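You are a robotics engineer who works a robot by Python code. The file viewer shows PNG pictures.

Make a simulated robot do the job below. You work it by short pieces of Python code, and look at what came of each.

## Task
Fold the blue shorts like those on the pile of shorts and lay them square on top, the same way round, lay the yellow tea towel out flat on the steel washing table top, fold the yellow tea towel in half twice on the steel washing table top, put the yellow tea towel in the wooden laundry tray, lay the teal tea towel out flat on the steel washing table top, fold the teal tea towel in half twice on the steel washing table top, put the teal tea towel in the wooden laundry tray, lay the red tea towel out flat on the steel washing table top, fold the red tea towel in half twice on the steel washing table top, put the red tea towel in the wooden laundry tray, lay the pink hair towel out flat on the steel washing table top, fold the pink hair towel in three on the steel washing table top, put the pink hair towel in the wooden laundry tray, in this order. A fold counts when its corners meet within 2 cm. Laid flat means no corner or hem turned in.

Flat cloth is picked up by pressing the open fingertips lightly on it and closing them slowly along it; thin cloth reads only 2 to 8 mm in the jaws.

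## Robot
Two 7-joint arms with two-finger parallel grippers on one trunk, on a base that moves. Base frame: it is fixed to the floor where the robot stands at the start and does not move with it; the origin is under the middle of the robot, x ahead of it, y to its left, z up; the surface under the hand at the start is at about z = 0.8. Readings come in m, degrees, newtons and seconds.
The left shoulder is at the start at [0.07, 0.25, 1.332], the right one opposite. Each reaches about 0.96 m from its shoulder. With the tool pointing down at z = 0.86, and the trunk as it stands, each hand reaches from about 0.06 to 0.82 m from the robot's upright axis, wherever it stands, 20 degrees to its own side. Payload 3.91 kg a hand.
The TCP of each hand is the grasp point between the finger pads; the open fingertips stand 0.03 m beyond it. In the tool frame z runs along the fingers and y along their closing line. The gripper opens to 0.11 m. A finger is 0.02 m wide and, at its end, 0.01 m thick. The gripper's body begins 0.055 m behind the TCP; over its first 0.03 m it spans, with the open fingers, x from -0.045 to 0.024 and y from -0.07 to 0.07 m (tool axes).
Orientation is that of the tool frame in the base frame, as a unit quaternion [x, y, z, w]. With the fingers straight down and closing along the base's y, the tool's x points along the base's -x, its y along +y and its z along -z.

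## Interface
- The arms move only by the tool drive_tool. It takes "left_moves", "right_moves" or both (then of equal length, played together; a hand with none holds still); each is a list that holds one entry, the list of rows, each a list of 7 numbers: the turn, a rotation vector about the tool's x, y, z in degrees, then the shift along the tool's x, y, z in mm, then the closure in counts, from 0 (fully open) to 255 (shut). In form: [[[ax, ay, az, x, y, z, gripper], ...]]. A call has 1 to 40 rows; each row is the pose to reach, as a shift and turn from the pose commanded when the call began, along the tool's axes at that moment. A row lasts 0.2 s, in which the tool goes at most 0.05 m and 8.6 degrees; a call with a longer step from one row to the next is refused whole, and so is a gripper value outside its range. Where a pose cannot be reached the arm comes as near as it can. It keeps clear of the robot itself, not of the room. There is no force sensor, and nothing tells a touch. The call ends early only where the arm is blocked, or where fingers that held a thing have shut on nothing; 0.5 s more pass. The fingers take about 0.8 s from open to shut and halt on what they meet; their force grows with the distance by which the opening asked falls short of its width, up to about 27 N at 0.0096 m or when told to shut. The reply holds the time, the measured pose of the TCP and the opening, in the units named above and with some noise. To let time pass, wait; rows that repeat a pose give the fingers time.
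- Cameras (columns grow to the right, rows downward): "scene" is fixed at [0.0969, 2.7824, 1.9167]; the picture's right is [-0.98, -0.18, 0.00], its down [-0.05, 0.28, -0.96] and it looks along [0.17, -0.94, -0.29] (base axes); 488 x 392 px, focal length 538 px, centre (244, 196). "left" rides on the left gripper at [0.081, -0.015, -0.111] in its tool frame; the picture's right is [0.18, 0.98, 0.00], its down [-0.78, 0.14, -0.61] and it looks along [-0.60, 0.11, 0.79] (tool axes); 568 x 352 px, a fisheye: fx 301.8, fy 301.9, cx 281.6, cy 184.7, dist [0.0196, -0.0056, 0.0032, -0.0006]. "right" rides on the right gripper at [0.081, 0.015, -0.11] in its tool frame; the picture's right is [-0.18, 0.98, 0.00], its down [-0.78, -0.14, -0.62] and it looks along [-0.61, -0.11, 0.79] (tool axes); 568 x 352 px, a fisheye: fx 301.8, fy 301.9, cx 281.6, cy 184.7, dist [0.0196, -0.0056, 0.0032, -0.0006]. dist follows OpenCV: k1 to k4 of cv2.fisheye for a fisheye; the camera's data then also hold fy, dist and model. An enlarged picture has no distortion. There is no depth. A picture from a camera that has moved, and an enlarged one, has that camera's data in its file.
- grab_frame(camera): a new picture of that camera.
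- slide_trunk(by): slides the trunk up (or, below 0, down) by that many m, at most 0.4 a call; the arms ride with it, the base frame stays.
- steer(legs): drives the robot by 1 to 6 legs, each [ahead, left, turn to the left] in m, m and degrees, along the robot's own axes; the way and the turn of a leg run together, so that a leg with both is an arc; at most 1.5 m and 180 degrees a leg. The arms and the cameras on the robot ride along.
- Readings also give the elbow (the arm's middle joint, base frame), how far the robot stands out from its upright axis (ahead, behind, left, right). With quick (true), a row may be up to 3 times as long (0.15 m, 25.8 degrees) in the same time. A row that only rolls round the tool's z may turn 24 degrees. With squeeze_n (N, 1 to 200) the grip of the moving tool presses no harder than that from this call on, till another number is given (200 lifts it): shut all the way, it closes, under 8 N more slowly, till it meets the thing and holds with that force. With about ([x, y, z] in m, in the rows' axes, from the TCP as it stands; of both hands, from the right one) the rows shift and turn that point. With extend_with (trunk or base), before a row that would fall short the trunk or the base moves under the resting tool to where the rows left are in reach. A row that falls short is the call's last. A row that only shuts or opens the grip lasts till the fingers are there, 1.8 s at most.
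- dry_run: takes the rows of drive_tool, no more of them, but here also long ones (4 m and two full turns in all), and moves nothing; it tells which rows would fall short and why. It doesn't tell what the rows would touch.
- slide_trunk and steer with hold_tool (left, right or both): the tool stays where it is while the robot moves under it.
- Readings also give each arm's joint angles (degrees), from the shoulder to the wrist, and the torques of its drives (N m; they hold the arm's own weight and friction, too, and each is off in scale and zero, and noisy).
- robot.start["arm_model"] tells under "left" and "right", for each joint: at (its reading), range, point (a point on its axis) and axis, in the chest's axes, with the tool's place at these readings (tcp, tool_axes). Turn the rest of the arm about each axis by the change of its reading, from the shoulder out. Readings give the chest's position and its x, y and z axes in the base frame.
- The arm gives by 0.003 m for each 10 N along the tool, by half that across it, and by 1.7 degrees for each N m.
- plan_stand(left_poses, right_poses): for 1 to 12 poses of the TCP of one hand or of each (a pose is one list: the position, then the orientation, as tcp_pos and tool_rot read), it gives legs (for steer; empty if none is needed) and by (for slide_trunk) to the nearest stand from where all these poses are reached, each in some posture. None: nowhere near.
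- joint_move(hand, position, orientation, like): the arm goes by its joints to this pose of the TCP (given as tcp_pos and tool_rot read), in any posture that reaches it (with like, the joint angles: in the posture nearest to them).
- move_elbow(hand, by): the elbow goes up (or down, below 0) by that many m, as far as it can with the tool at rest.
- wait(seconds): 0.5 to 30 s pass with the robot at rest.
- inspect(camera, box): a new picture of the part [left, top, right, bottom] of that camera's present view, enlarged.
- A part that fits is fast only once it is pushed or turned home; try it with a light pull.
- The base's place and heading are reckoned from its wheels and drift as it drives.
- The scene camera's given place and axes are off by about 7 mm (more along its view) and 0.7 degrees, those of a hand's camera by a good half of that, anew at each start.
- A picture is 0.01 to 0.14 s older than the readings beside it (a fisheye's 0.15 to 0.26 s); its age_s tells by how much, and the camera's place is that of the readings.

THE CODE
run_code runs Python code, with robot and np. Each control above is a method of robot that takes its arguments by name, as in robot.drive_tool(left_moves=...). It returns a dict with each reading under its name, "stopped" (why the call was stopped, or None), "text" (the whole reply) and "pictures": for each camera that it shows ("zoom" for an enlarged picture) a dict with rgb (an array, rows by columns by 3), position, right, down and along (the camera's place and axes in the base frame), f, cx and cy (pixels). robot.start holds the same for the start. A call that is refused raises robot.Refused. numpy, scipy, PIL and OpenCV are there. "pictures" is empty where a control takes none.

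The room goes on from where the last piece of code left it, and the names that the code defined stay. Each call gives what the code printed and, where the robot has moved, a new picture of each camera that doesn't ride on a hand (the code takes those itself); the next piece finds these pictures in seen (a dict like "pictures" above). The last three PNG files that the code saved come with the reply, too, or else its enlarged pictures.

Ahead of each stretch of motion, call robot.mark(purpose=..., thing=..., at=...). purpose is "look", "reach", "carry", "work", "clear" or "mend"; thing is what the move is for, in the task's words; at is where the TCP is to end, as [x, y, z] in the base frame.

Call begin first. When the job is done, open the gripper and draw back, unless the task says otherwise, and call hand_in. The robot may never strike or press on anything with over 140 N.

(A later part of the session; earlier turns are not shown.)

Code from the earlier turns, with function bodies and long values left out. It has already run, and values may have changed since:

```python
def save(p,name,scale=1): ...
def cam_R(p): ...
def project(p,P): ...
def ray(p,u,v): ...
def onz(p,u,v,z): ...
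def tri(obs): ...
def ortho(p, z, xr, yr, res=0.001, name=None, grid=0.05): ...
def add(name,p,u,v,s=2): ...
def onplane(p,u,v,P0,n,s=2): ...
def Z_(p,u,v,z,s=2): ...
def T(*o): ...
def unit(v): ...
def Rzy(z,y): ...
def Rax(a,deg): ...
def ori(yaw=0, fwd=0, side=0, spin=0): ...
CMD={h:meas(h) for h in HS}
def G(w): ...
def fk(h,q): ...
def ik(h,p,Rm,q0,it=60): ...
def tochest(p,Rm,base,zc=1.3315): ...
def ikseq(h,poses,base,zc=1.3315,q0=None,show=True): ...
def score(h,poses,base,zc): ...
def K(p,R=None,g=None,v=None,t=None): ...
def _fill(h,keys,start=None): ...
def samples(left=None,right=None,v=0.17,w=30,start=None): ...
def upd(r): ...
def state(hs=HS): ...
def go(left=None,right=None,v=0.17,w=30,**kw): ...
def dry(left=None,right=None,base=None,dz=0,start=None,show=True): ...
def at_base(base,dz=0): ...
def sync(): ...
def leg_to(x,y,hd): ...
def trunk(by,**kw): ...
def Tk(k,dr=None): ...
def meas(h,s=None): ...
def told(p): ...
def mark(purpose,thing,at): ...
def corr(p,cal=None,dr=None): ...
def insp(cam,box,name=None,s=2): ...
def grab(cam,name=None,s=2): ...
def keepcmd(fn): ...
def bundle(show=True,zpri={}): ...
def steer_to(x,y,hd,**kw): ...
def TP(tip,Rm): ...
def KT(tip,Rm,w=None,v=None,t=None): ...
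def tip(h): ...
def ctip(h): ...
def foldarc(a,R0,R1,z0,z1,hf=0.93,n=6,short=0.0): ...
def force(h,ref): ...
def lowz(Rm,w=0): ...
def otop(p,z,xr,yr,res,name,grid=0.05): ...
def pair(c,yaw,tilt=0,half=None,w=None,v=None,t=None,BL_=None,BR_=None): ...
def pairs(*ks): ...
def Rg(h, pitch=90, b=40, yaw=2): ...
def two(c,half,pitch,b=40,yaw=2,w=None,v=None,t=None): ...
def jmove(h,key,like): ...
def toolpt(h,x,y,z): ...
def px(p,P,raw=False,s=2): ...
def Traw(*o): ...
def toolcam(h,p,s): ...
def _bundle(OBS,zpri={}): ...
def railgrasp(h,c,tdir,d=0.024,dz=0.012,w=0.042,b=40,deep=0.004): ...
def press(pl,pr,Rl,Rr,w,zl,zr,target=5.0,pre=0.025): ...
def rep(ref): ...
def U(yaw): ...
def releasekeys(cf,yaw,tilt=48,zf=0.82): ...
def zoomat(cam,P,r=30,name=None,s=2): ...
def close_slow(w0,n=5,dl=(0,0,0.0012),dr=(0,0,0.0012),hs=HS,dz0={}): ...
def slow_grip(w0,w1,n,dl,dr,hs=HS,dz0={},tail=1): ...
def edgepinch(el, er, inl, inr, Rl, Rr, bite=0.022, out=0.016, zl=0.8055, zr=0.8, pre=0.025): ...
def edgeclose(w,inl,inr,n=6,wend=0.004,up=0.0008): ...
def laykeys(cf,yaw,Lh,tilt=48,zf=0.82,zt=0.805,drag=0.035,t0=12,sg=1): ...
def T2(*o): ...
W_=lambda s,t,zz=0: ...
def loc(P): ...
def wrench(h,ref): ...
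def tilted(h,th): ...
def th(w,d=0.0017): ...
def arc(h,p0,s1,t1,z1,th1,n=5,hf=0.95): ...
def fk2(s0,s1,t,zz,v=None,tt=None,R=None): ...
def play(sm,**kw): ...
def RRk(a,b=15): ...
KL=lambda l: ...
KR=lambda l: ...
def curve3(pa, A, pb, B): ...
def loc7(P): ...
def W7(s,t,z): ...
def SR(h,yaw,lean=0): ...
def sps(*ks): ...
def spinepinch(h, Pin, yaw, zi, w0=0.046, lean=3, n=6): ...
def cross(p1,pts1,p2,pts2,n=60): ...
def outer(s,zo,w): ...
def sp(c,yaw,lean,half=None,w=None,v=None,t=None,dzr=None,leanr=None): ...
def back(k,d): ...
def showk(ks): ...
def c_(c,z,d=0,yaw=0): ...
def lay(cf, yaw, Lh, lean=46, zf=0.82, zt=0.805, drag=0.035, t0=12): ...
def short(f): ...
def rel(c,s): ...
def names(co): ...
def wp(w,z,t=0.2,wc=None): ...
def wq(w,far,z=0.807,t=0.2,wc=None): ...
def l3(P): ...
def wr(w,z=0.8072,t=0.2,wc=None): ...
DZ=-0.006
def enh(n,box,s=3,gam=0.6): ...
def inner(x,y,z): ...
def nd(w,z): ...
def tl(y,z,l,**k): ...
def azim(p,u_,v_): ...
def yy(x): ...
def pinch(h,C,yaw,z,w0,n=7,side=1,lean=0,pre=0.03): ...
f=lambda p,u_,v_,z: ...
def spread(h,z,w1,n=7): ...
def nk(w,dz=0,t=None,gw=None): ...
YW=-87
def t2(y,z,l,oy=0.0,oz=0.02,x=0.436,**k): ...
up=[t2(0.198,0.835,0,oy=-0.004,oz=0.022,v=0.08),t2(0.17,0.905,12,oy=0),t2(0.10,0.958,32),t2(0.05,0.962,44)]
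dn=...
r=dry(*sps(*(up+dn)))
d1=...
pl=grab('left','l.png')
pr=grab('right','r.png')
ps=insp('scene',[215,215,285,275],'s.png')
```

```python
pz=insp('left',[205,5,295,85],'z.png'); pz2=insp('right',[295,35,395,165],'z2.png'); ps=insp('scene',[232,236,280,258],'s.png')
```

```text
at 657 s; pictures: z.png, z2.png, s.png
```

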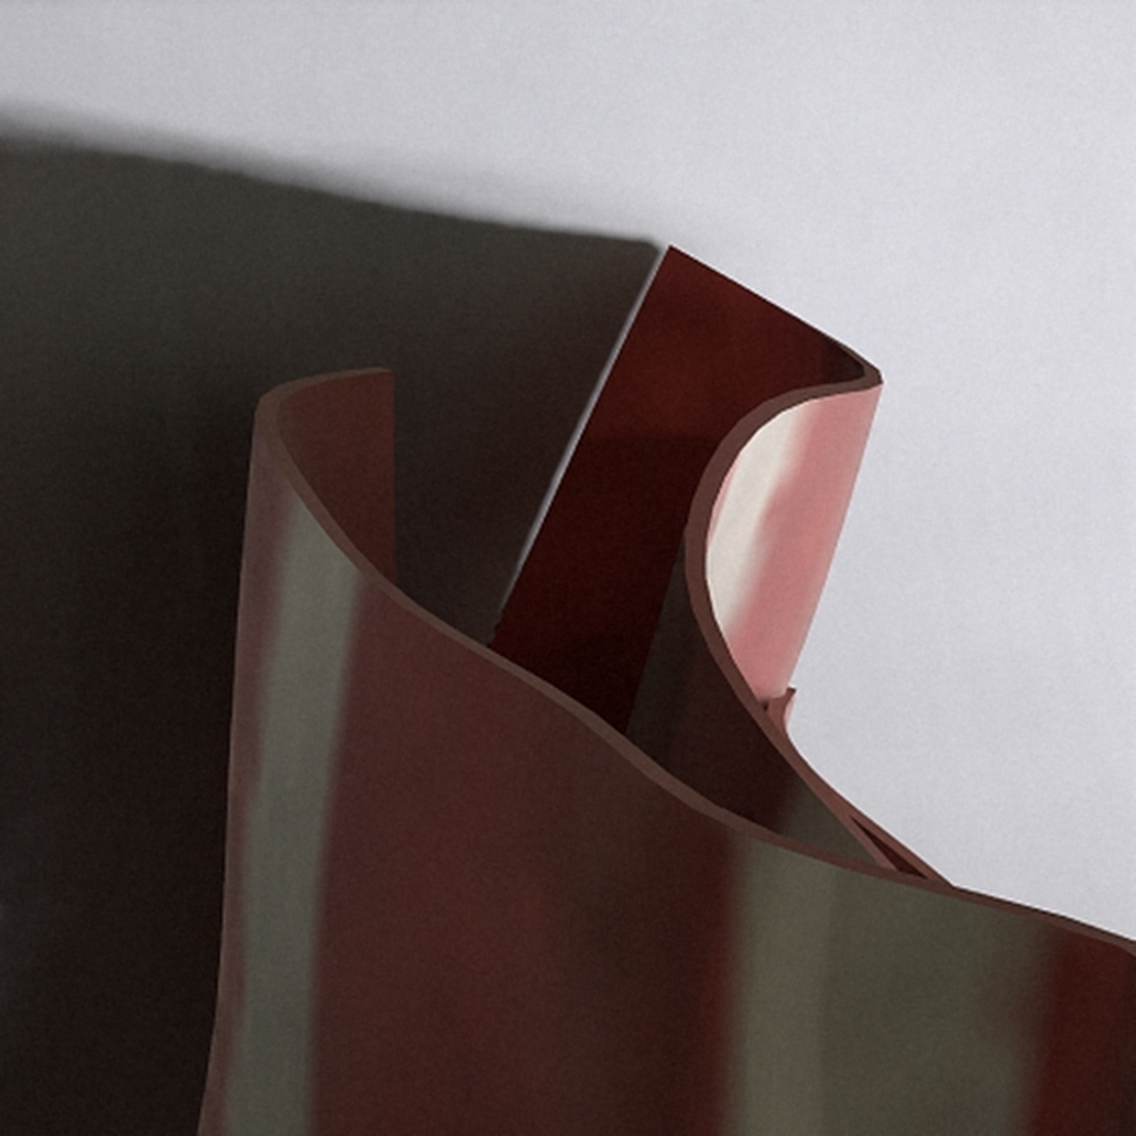

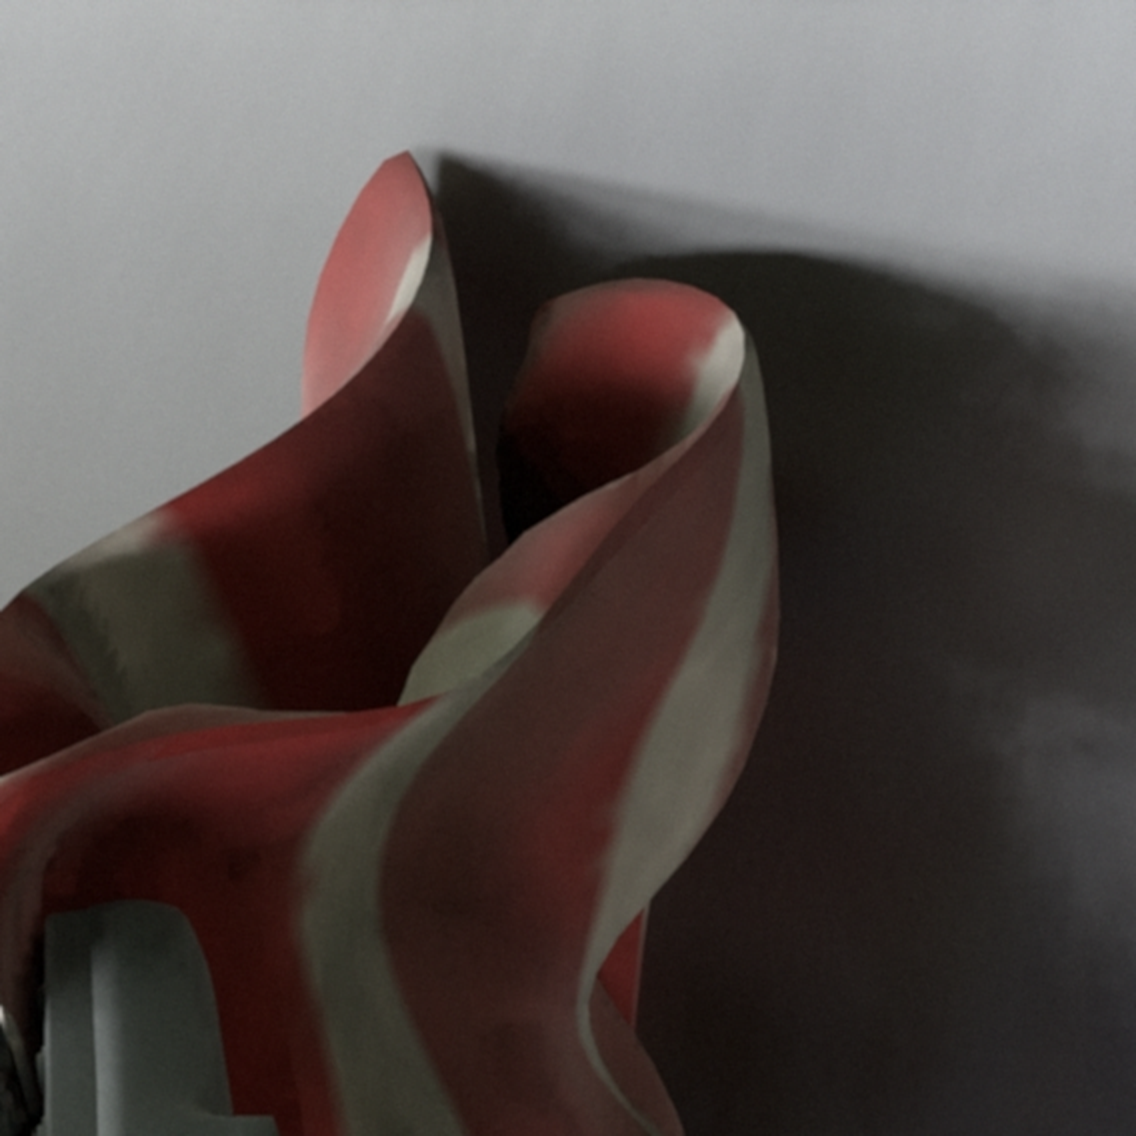

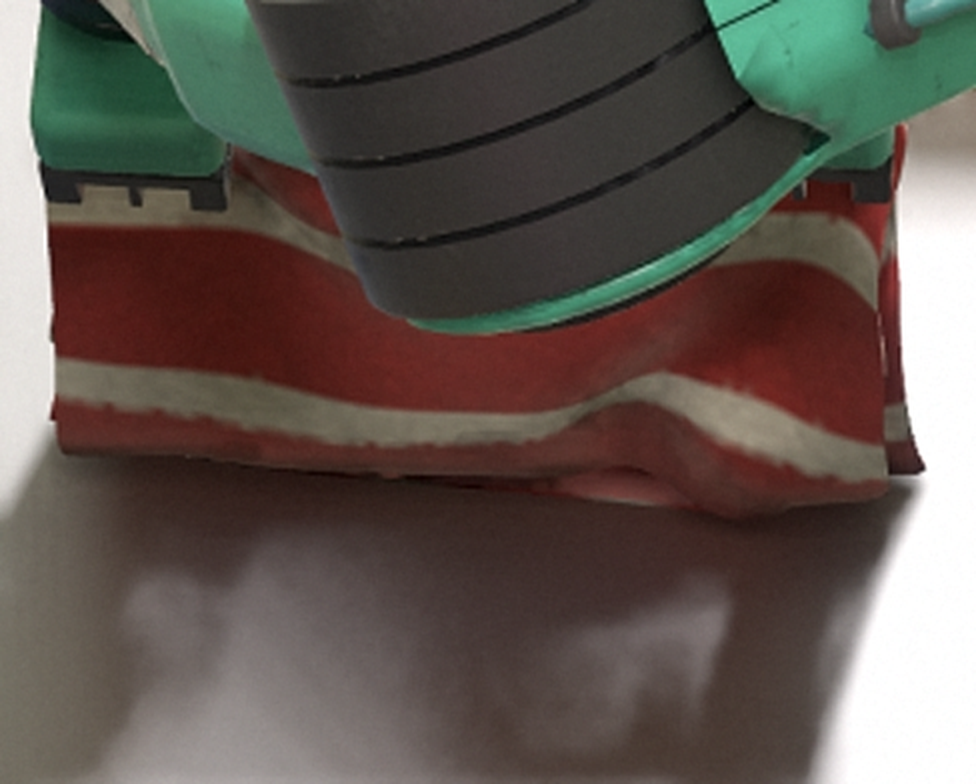

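```python
mark('mend','red tea towel',[0.52,0.17,0.985])
go(*sps(t2(0.15,0.935,40,oz=0.012,v=0.08),t2(0.16,0.96,25,oz=0.012,v=0.08))); state()
pl=grab('left','l.png'); pr=grab('right','r.png'); pz=insp('left',[165,5,315,115],'z.png')
```

```text
left p [0.5196 0.1774 0.9873] dev mm [0.9 0.5 0.1] rot 0.3 w 0.0039 q [  82.   24.  -95.  100.   87.  -59. -104.] elb [0.41 0.6  1.21]
right p [0.356  0.1691 0.9929] dev mm [ 0.1  0.7 -0.3] rot 0.3 w 0.0023 q [  98.    8. -112.  117.   95.  -92.  106.] elb [ 0.46 -0.08  1.31]
t 658.6 chest [-0.0119, 0.1918, 1.2587] base [-0.0129, 0.1907, 1.6]
at 660 s; pictures: scene, l.png, r.png, z.png
```

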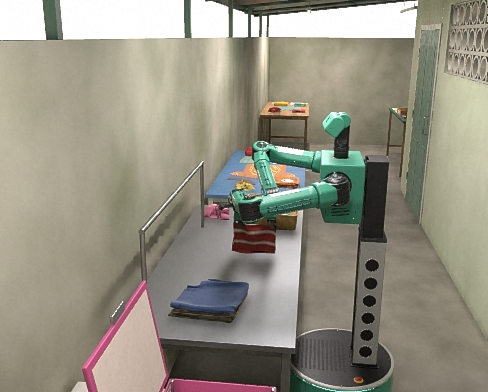

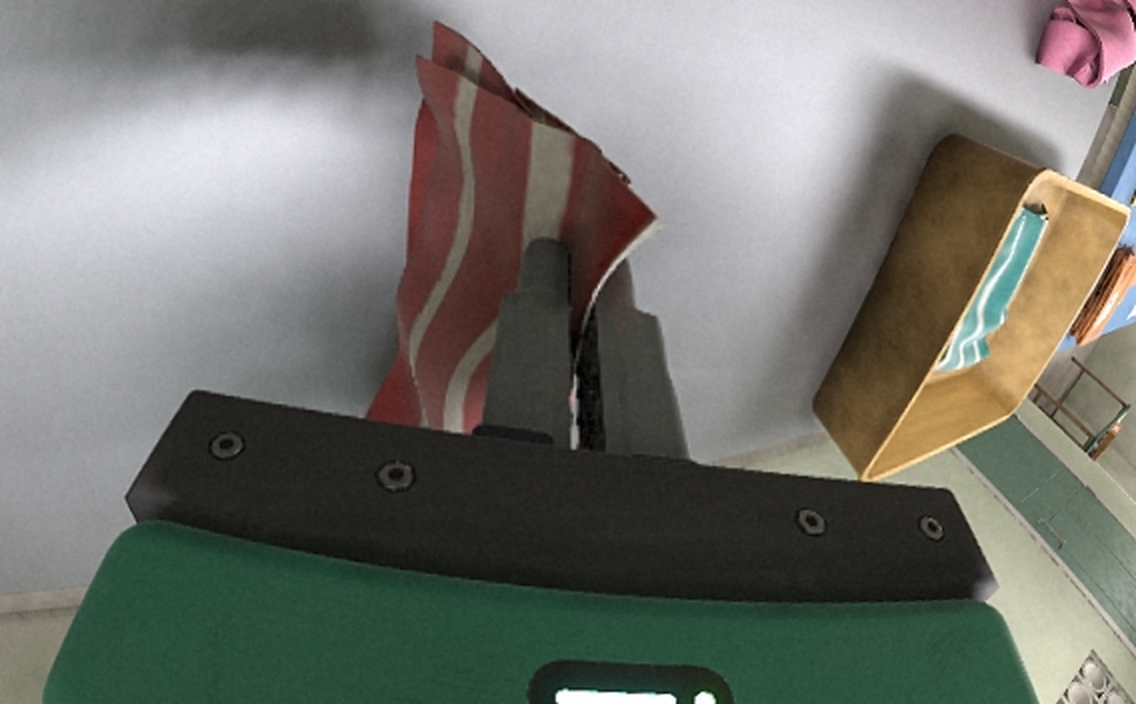

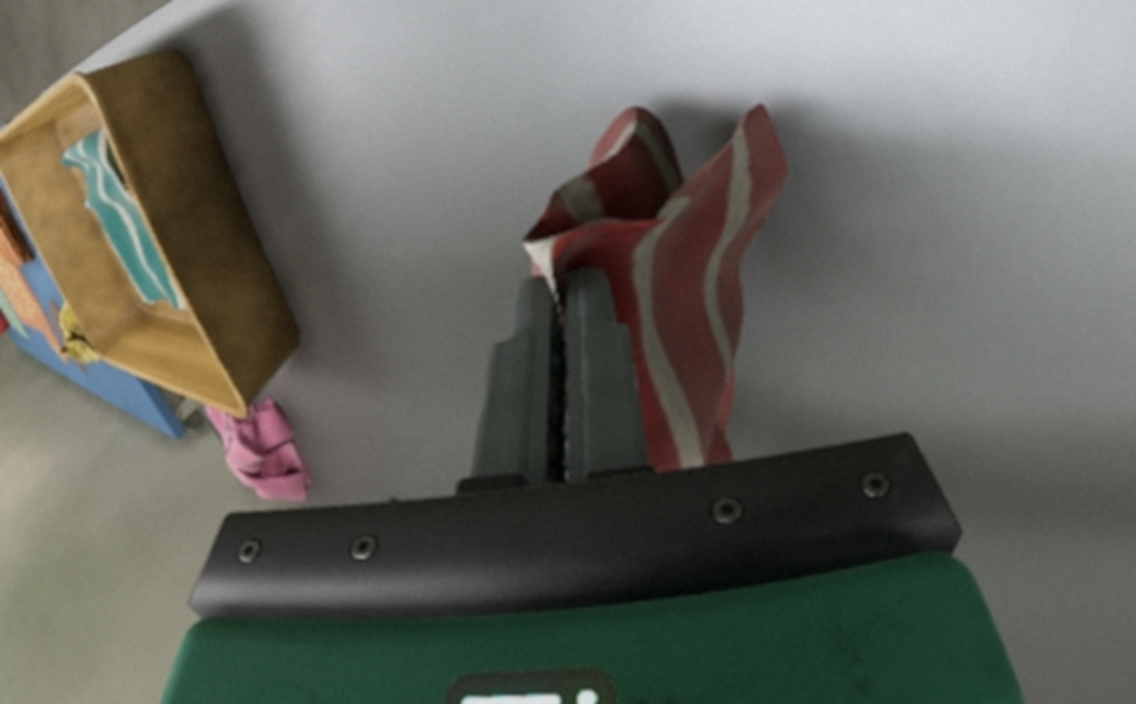

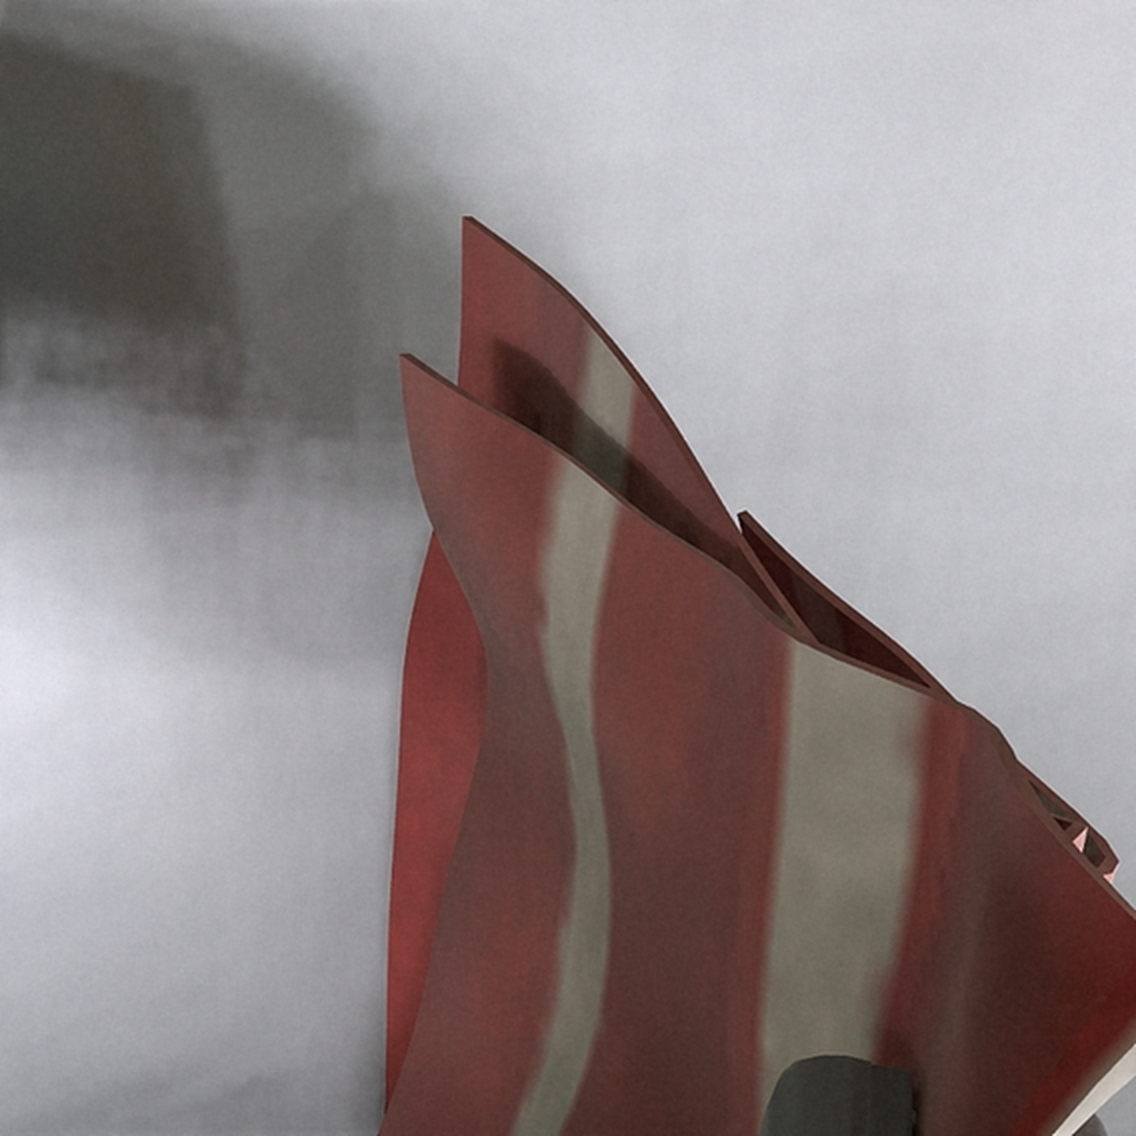

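```python
HF=0.0825
go(*sps(t2(0.10,0.968,12,oz=0.026,v=0.12),t2(0.04,0.972,2,oz=0.036,v=0.12))); state()
pl=grab('left','l.png'); pr=grab('right','r.png'); ps=insp('scene',[222,205,285,262],'s.png')
```

```text
left p [0.5275 0.0451 1.0023] dev mm [ 1.1 -0.3  0.3] rot 0.2 w 0.0039 q [ 89.  -5. -99.  76.  92. -79. -98.] elb [0.44 0.4  1.25]
right p [0.3613 0.036  1.0319] dev mm [-0.2 -0.7 -0.1] rot 0.1 w 0.0023 q [ 102.   45. -110.  136.   87.  -78.   89.] elb [ 0.36 -0.32  1.32]
t 662.7 chest [-0.0122, 0.1903, 1.2589] base [-0.0129, 0.1907, 1.6]
at 665 s; pictures: scene, l.png, r.png, s.png
```

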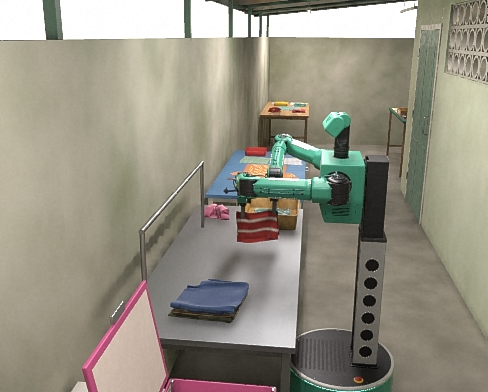

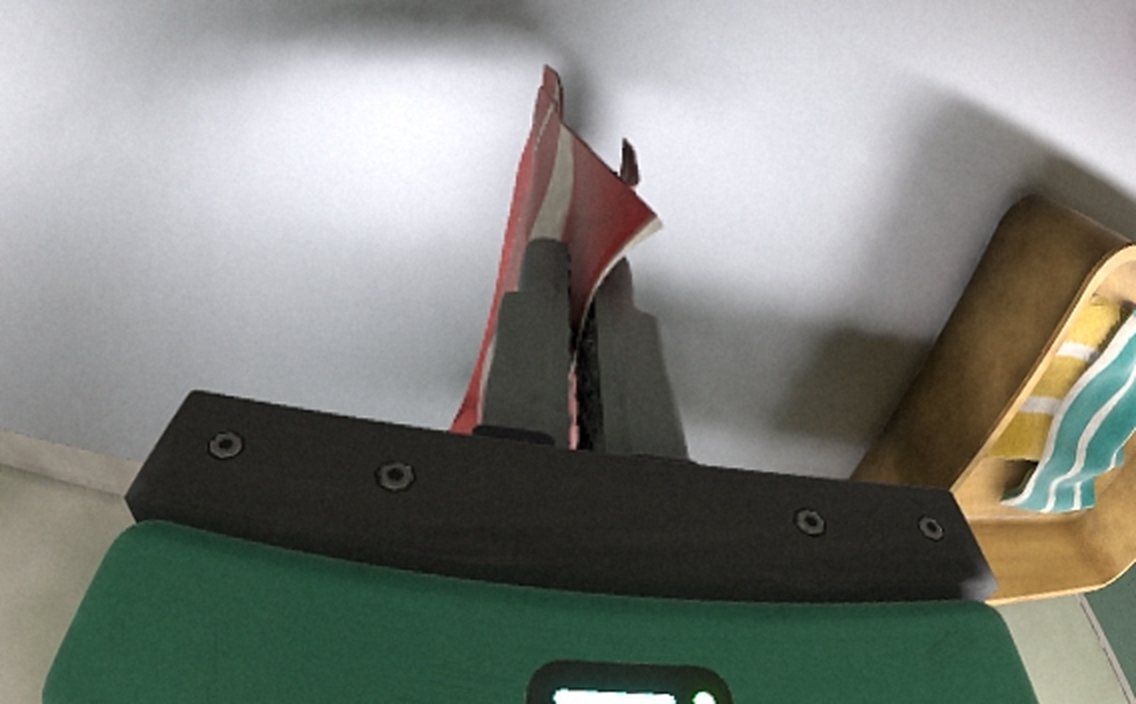

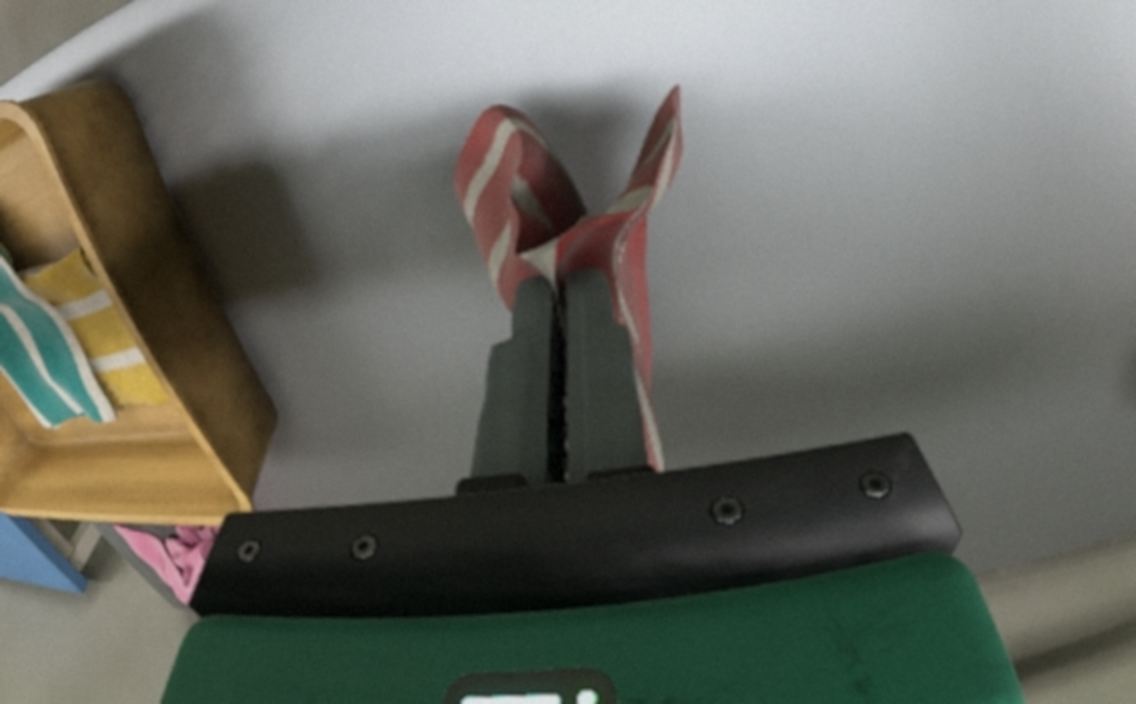

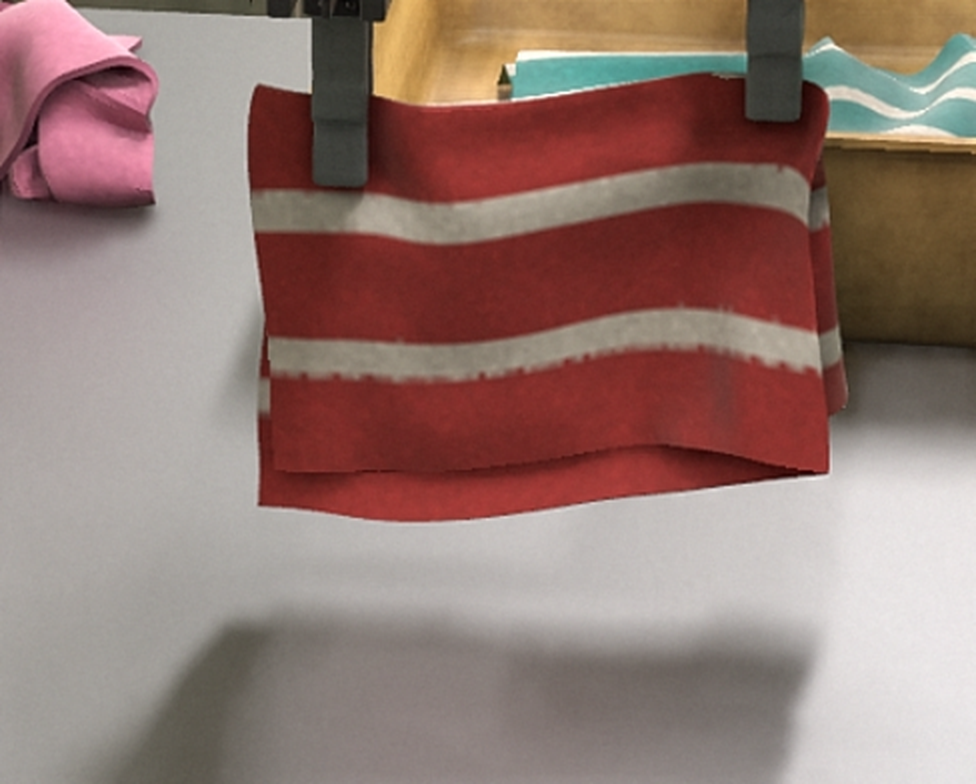

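```python
print(state())
l=grab('left','l.png'); r=grab('right','r.png'); s=insp('scene',[200,190,300,290],'s.png')
```

```text
left p [0.5275 0.0451 1.0023] dev mm [ 1.1 -0.3  0.3] rot 0.2 w 0.0039 q [ 89.  -5. -99.  76.  92. -79. -98.] elb [0.44 0.4  1.25]
right p [0.3613 0.036  1.0319] dev mm [-0.2 -0.7 -0.1] rot 0.1 w 0.0023 q [ 102.   45. -110.  136.   87.  -78.   89.] elb [ 0.36 -0.32  1.32]
t 662.7 chest [-0.0122, 0.1903, 1.2589] base [-0.0129, 0.1907, 1.6]
None
at 665 s; pictures: l.png, r.png, s.png
```

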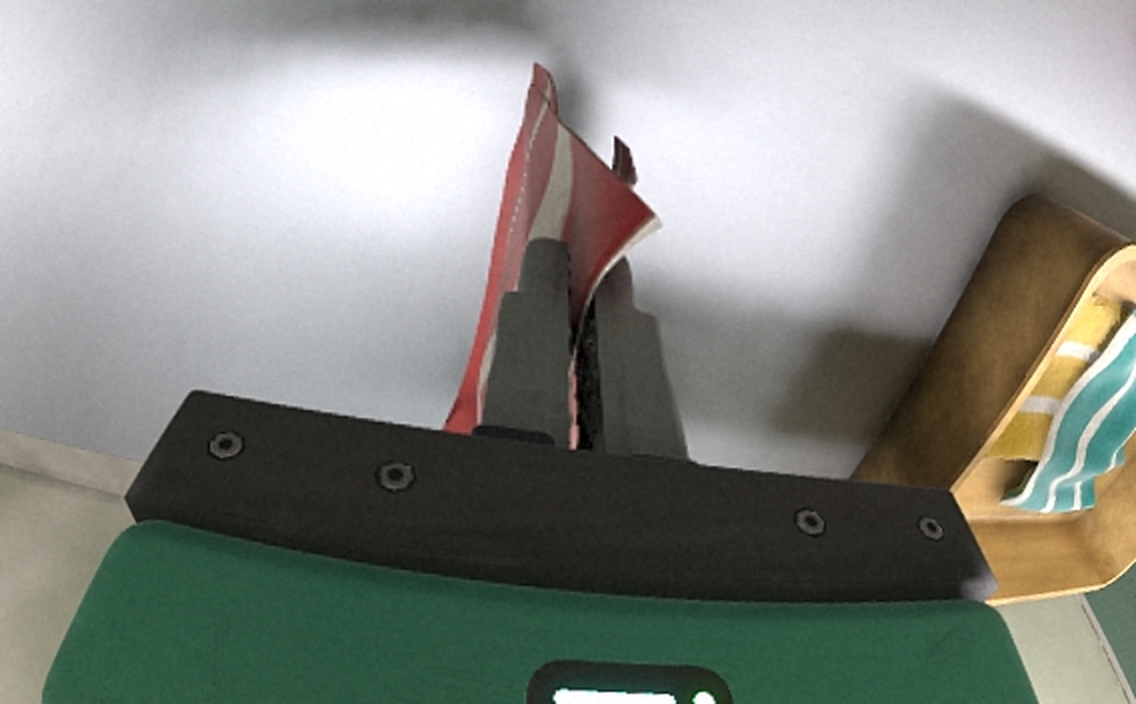

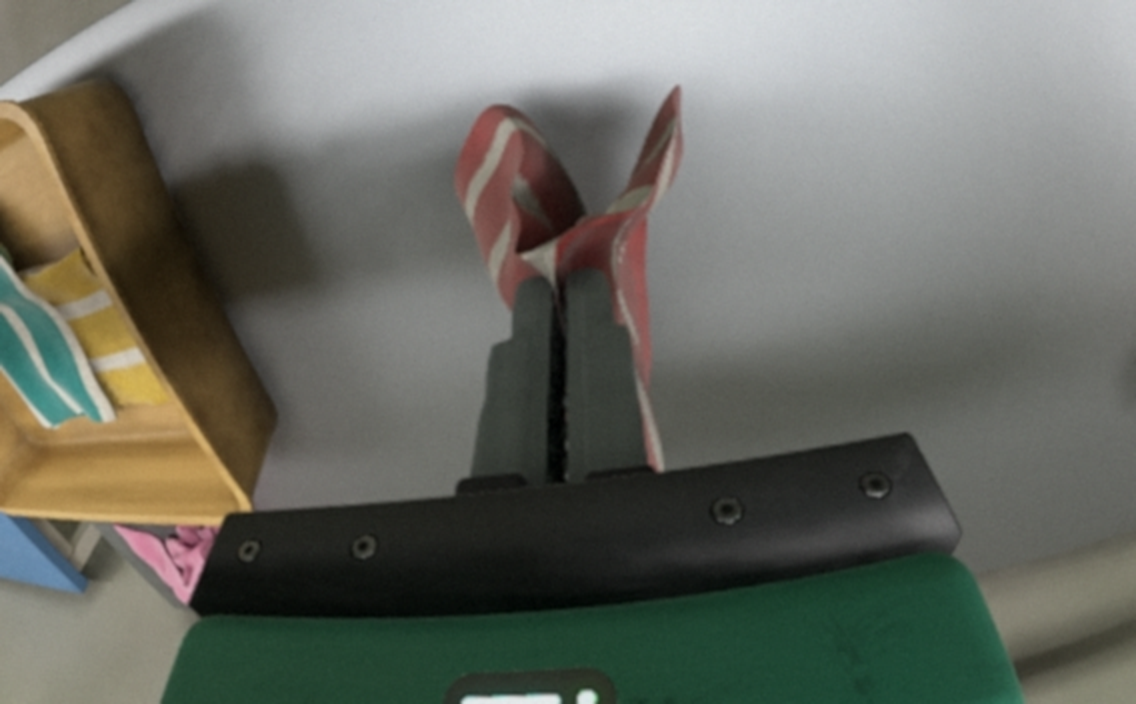

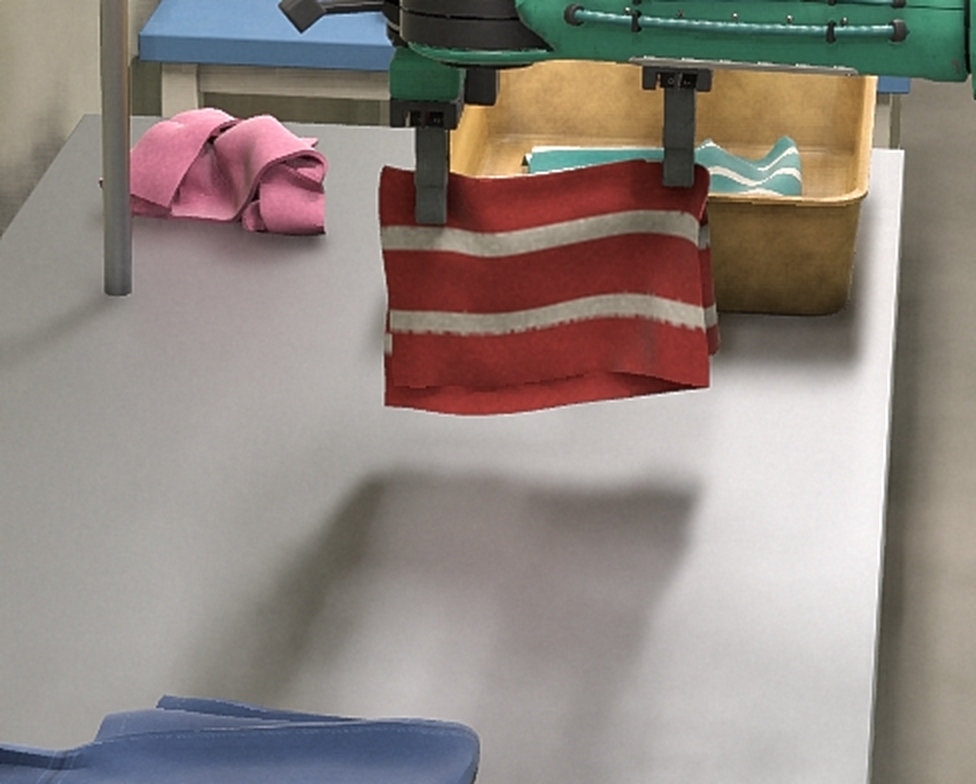

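```python
def t3(PL,phi,lean,b=0.036,oy=0,oz=0,half=None,**k):
    half=HF if half is None else half
    Rt=Rax(U(YW),-phi); s=U(YW+90)
    RL=Rt@SR('left',YW,lean); RR=Rt@SR('right',YW,lean)
    PL=np.array(PL,float); PR=PL-2*half*(Rt@s)-b*RL[:,2]+[0,oy,DZ+oz]
    return KT(PL,RL,**k),KT(PR,RR,**k)
a,b=t3([0.526,0.045,0.972],25,10)
for k in (a,b): print(k['p']+0.03*k['R'][:,2],k['R'][:,2])
a,b=t3([0.526,0.045,0.972],0,2)
for k in (a,b): print(k['p']+0.03*k['R'][:,2],k['R'][:,2])
print(ctip('left'),ctip('right'))
print(dry(*sps(t3([0.55,0.0,0.975],27,10))))
```

```text
[0.526 0.045 0.972] [-0.4065 -0.1952 -0.8925]
[0.3913 0.0442 1.0679] [-0.4065 -0.1952 -0.8925]
[0.526 0.045 0.972] [ 0.0018 -0.0349 -0.9994]
[0.3612 0.0376 1.002 ] [ 0.0018 -0.0349 -0.9994]
[0.5264 0.0443 0.972 ] [0.3616 0.0357 1.002 ]
5 rows: every row is in reach
{'stopped': None, 'text': 'every row is in reach', 'every row is in reach': '', 'pictures': {}}
at 665 s; pictures: scene
```

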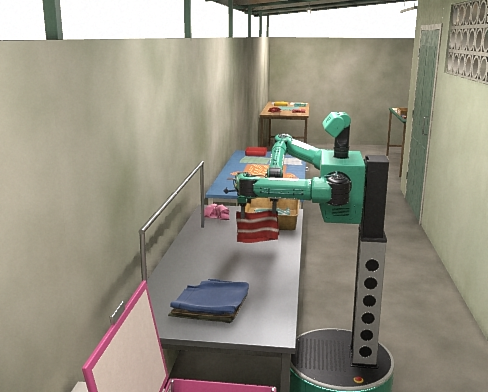

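```python
mark('mend','red tea towel',[0.55,0.0,0.975])
go(*sps(t3([0.55,0.0,0.975],28,8,half=0.0835,t=0.9)),w=38)
print(state())
l=grab('left','l.png'); r=grab('right','r.png'); s=insp('scene',[200,185,300,285],'s.png')
```

```text
left p [0.5657 0.0055 1.0002] dev mm [ 2.   0.6 -1. ] rot 0.2 w 0.0039 q [  82.  -18.  -90.   36.  110.  -94. -123.] elb [0.42 0.31 1.2 ]
right p [0.4326 0.0033 1.1047] dev mm [-0.3  0.2 -0.4] rot 0.4 w 0.0023 q [ 106.   42. -108.  110.  120.  -99.   63.] elb [ 0.37 -0.3   1.34]
t 667.5 chest [-0.0117, 0.1899, 1.2586] base [-0.0129, 0.1908, 1.6]
None
at 668 s; pictures: scene, l.png, r.png, s.png
```

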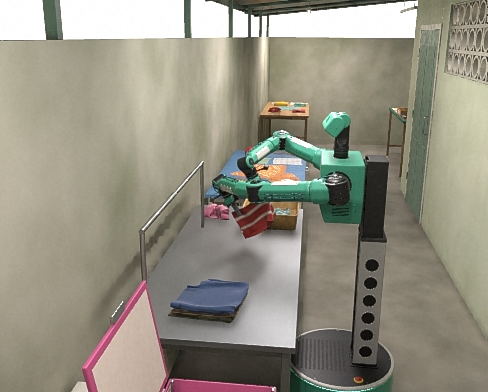

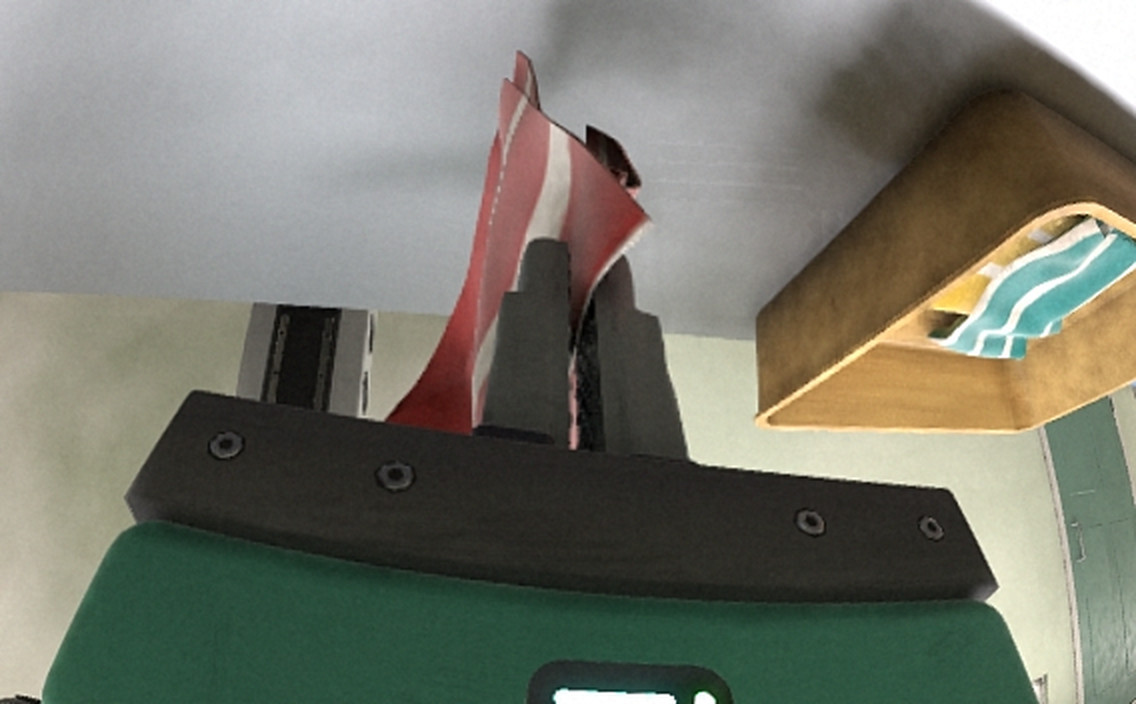

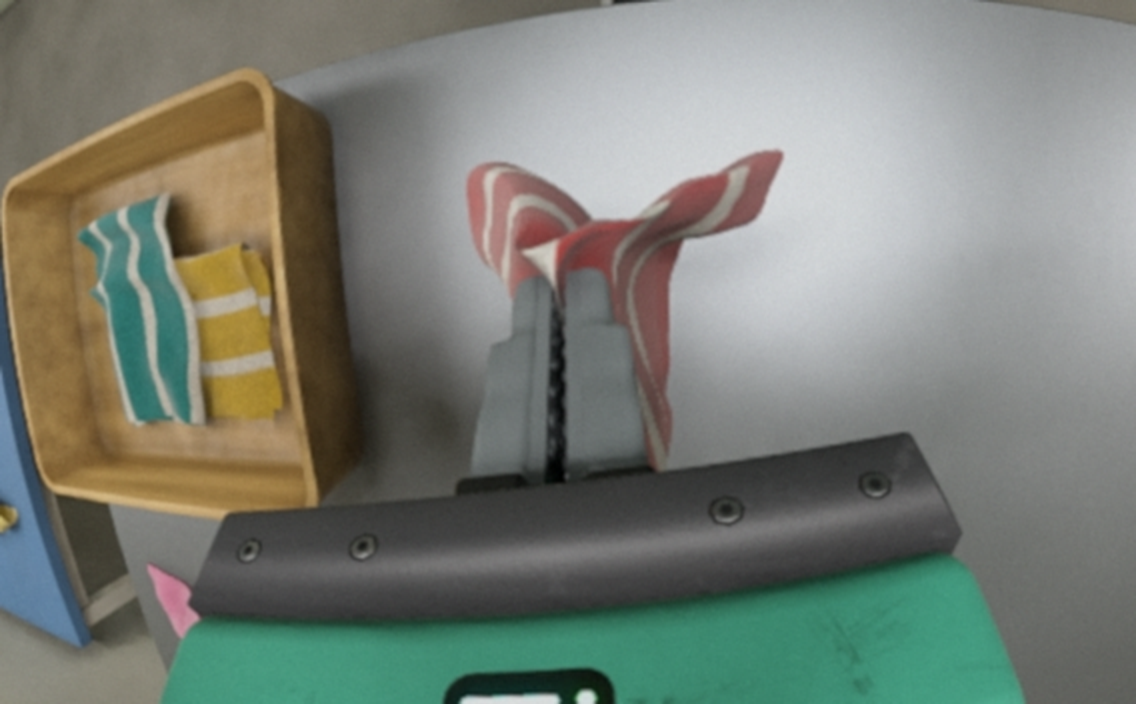

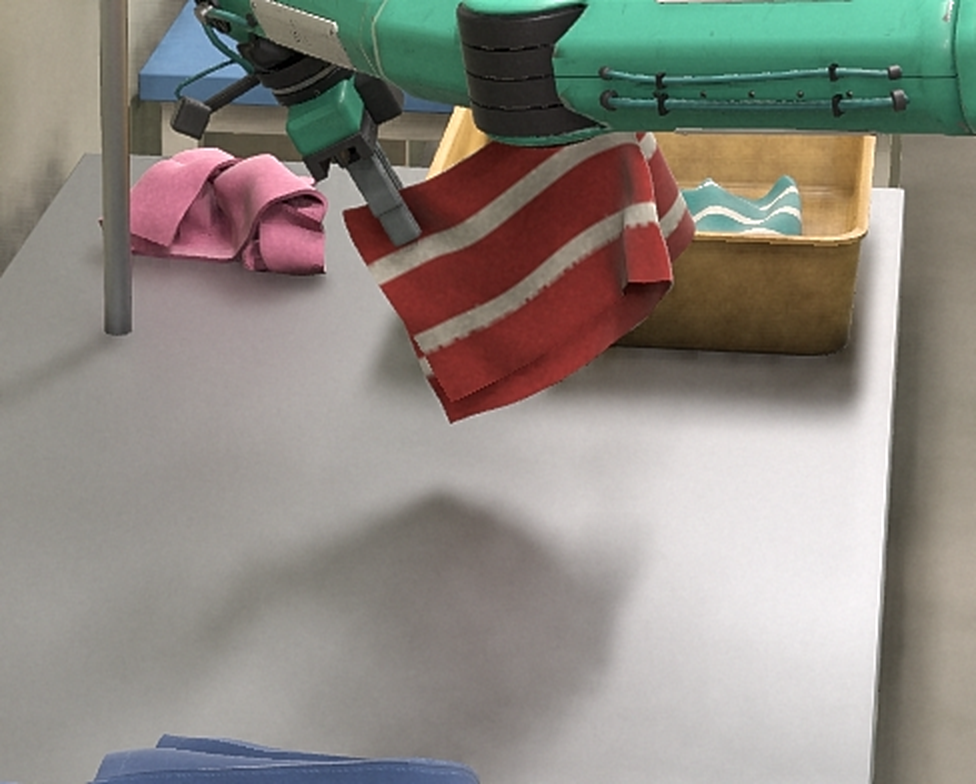

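```python
lz=insp('left',[225,10,355,140],'lz.png',2)
sz=insp('scene',[228,198,262,246],'sz.png',2)
pL,RL=CMD['left']
def tool_ray(pic,u,v):
    c=corr(pic); o=np.array(c['position']); d=ray(c,(u+.5)/2-.5,(v+.5)/2-.5)
    if isinstance(d,tuple): d=d[1]
    return RL.T@(o-pL),RL.T@d
for nm,(u_,v_) in dict(spine=(650,220),outp=(505,79),inp=(519,51),neg=(588,127),neg2=(640,185)).items():
    o,d=tool_ray(l,u_,v_)
    print(nm,[np.round(o+d*((z_-o[2])/d[2]),3).tolist() for z_ in (-0.015,0.03,0.08,0.14,0.16)])
```

```text
spine [[0.038, 0.005, -0.015], [0.02, 0.015, 0.03], [-0.0, 0.026, 0.08], [-0.024, 0.04, 0.14], [-0.032, 0.044, 0.16]]
outp [[0.057, -0.022, -0.015], [0.048, -0.025, 0.03], [0.038, -0.028, 0.08], [0.027, -0.032, 0.14], [0.023, -0.034, 0.16]]
inp [[0.061, -0.021, -0.015], [0.055, -0.023, 0.03], [0.048, -0.025, 0.08], [0.039, -0.029, 0.14], [0.036, -0.03, 0.16]]
neg [[0.051, -0.008, -0.015], [0.04, -0.005, 0.03], [0.027, -0.001, 0.08], [0.012, 0.004, 0.14], [0.007, 0.006, 0.16]]
neg2 [[0.043, 0.002, -0.015], [0.028, 0.01, 0.03], [0.011, 0.02, 0.08], [-0.009, 0.031, 0.14], [-0.016, 0.035, 0.16]]
at 668 s; pictures: lz.png, sz.png
```

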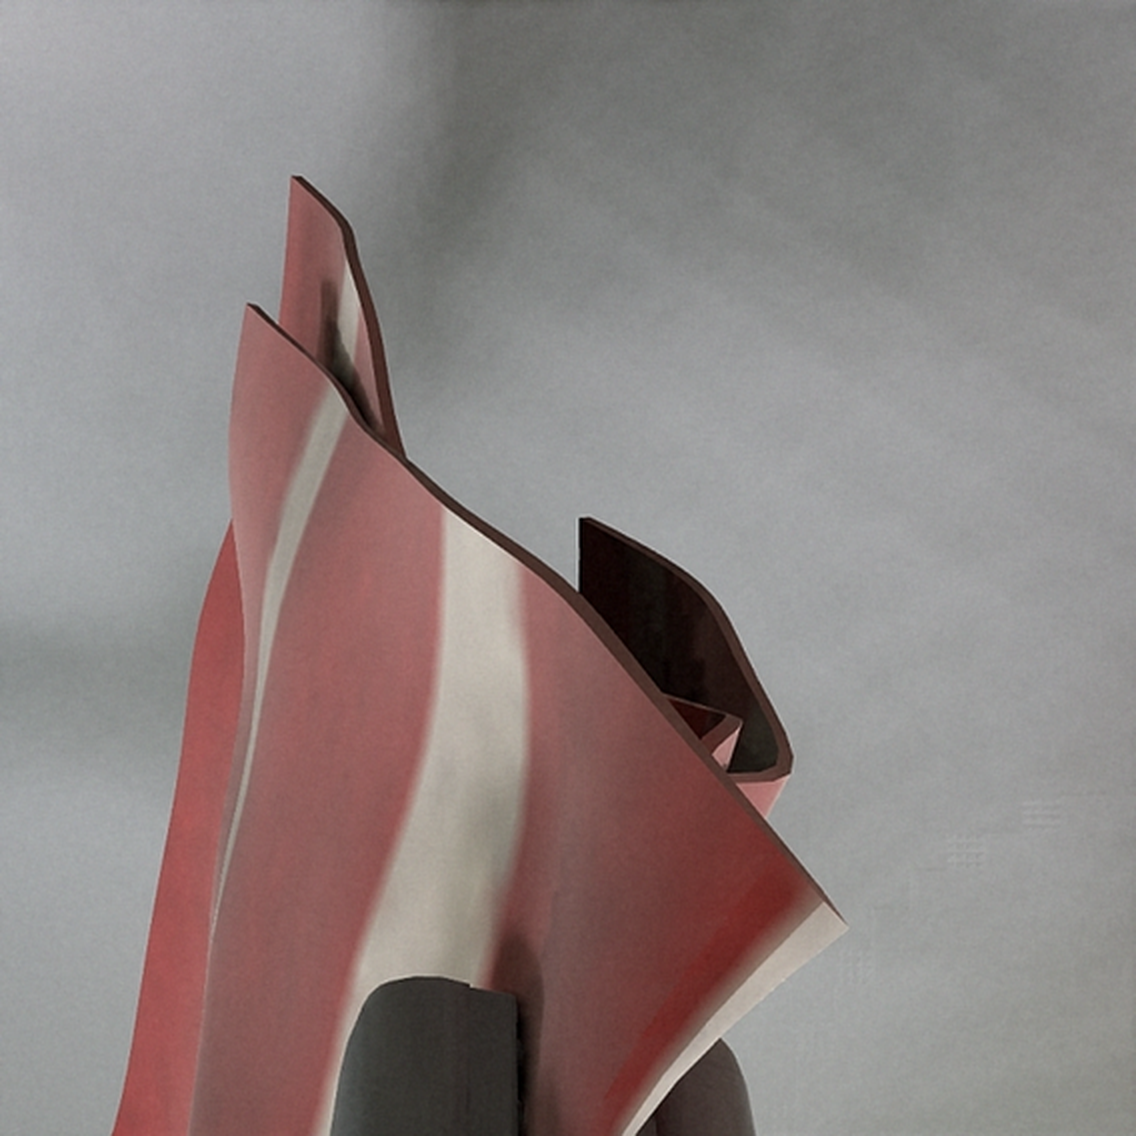

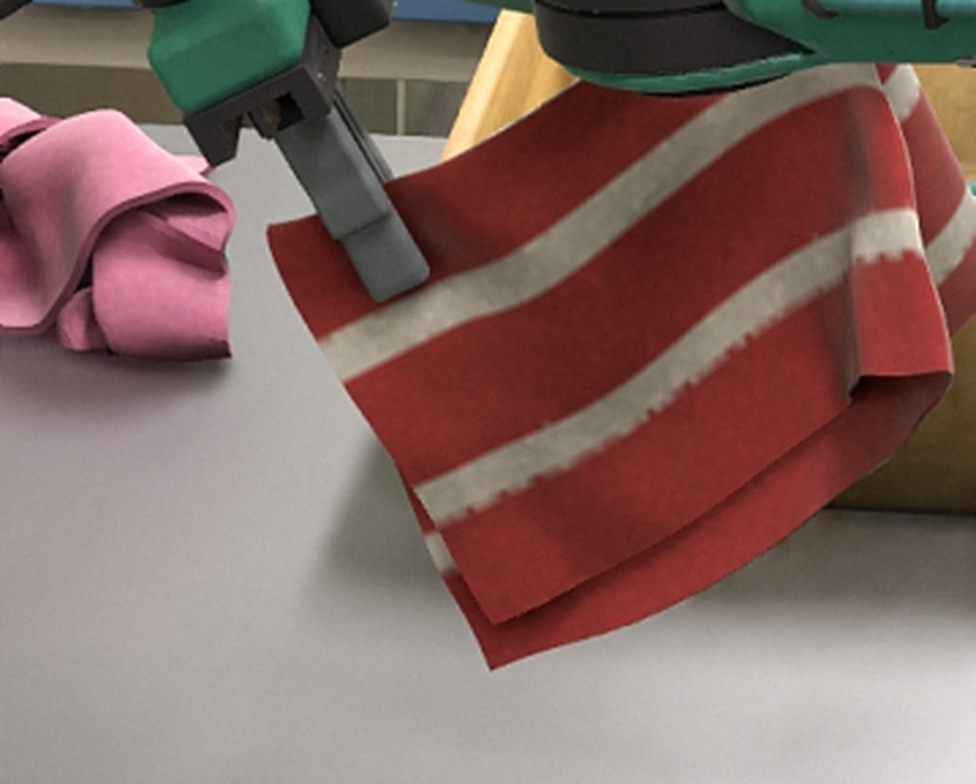

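```python
KS=[t3([0.538,0.055,0.947],22,20),t3([0.525,0.108,0.917],15,31),t3([0.52,0.15,0.888],7,38),t3([0.518,0.185,0.858],2,43,b=0.03),t3([0.517,0.212,0.832],0,46,b=0.028,oz=-0.012),t3([0.516,0.228,0.8195],0,46,b=0.028,oz=-0.019)]
dry(*sps(*KS))
mark('work','red tea towel',[0.525,0.108,0.917])
go(*sps(*KS[:2]),v=0.17,w=36)
print(state())
l=grab('left','l.png'); r=grab('right','r.png'); s=insp('scene',[210,205,290,280],'s.png')
```

```text
12 rows: every row is in reach
left p [0.5324 0.1256 0.9414] dev mm [ 1.6  1.9 -0.4] rot 0.2 w 0.0039 q [  72.   16.  -89.   84.  100.  -61. -115.] elb [0.41 0.55 1.14]
right p [0.3784 0.1356 1.0089] dev mm [-0.3  1.3  0.5] rot 0.2 w 0.0023 q [ 101.   11. -115.  111.  108.  -95.   89.] elb [ 0.45 -0.1   1.32]
t 670.5 chest [-0.0118, 0.1919, 1.2598] base [-0.0129, 0.1908, 1.6]
None
at 671 s; pictures: scene, l.png, r.png, s.png
```

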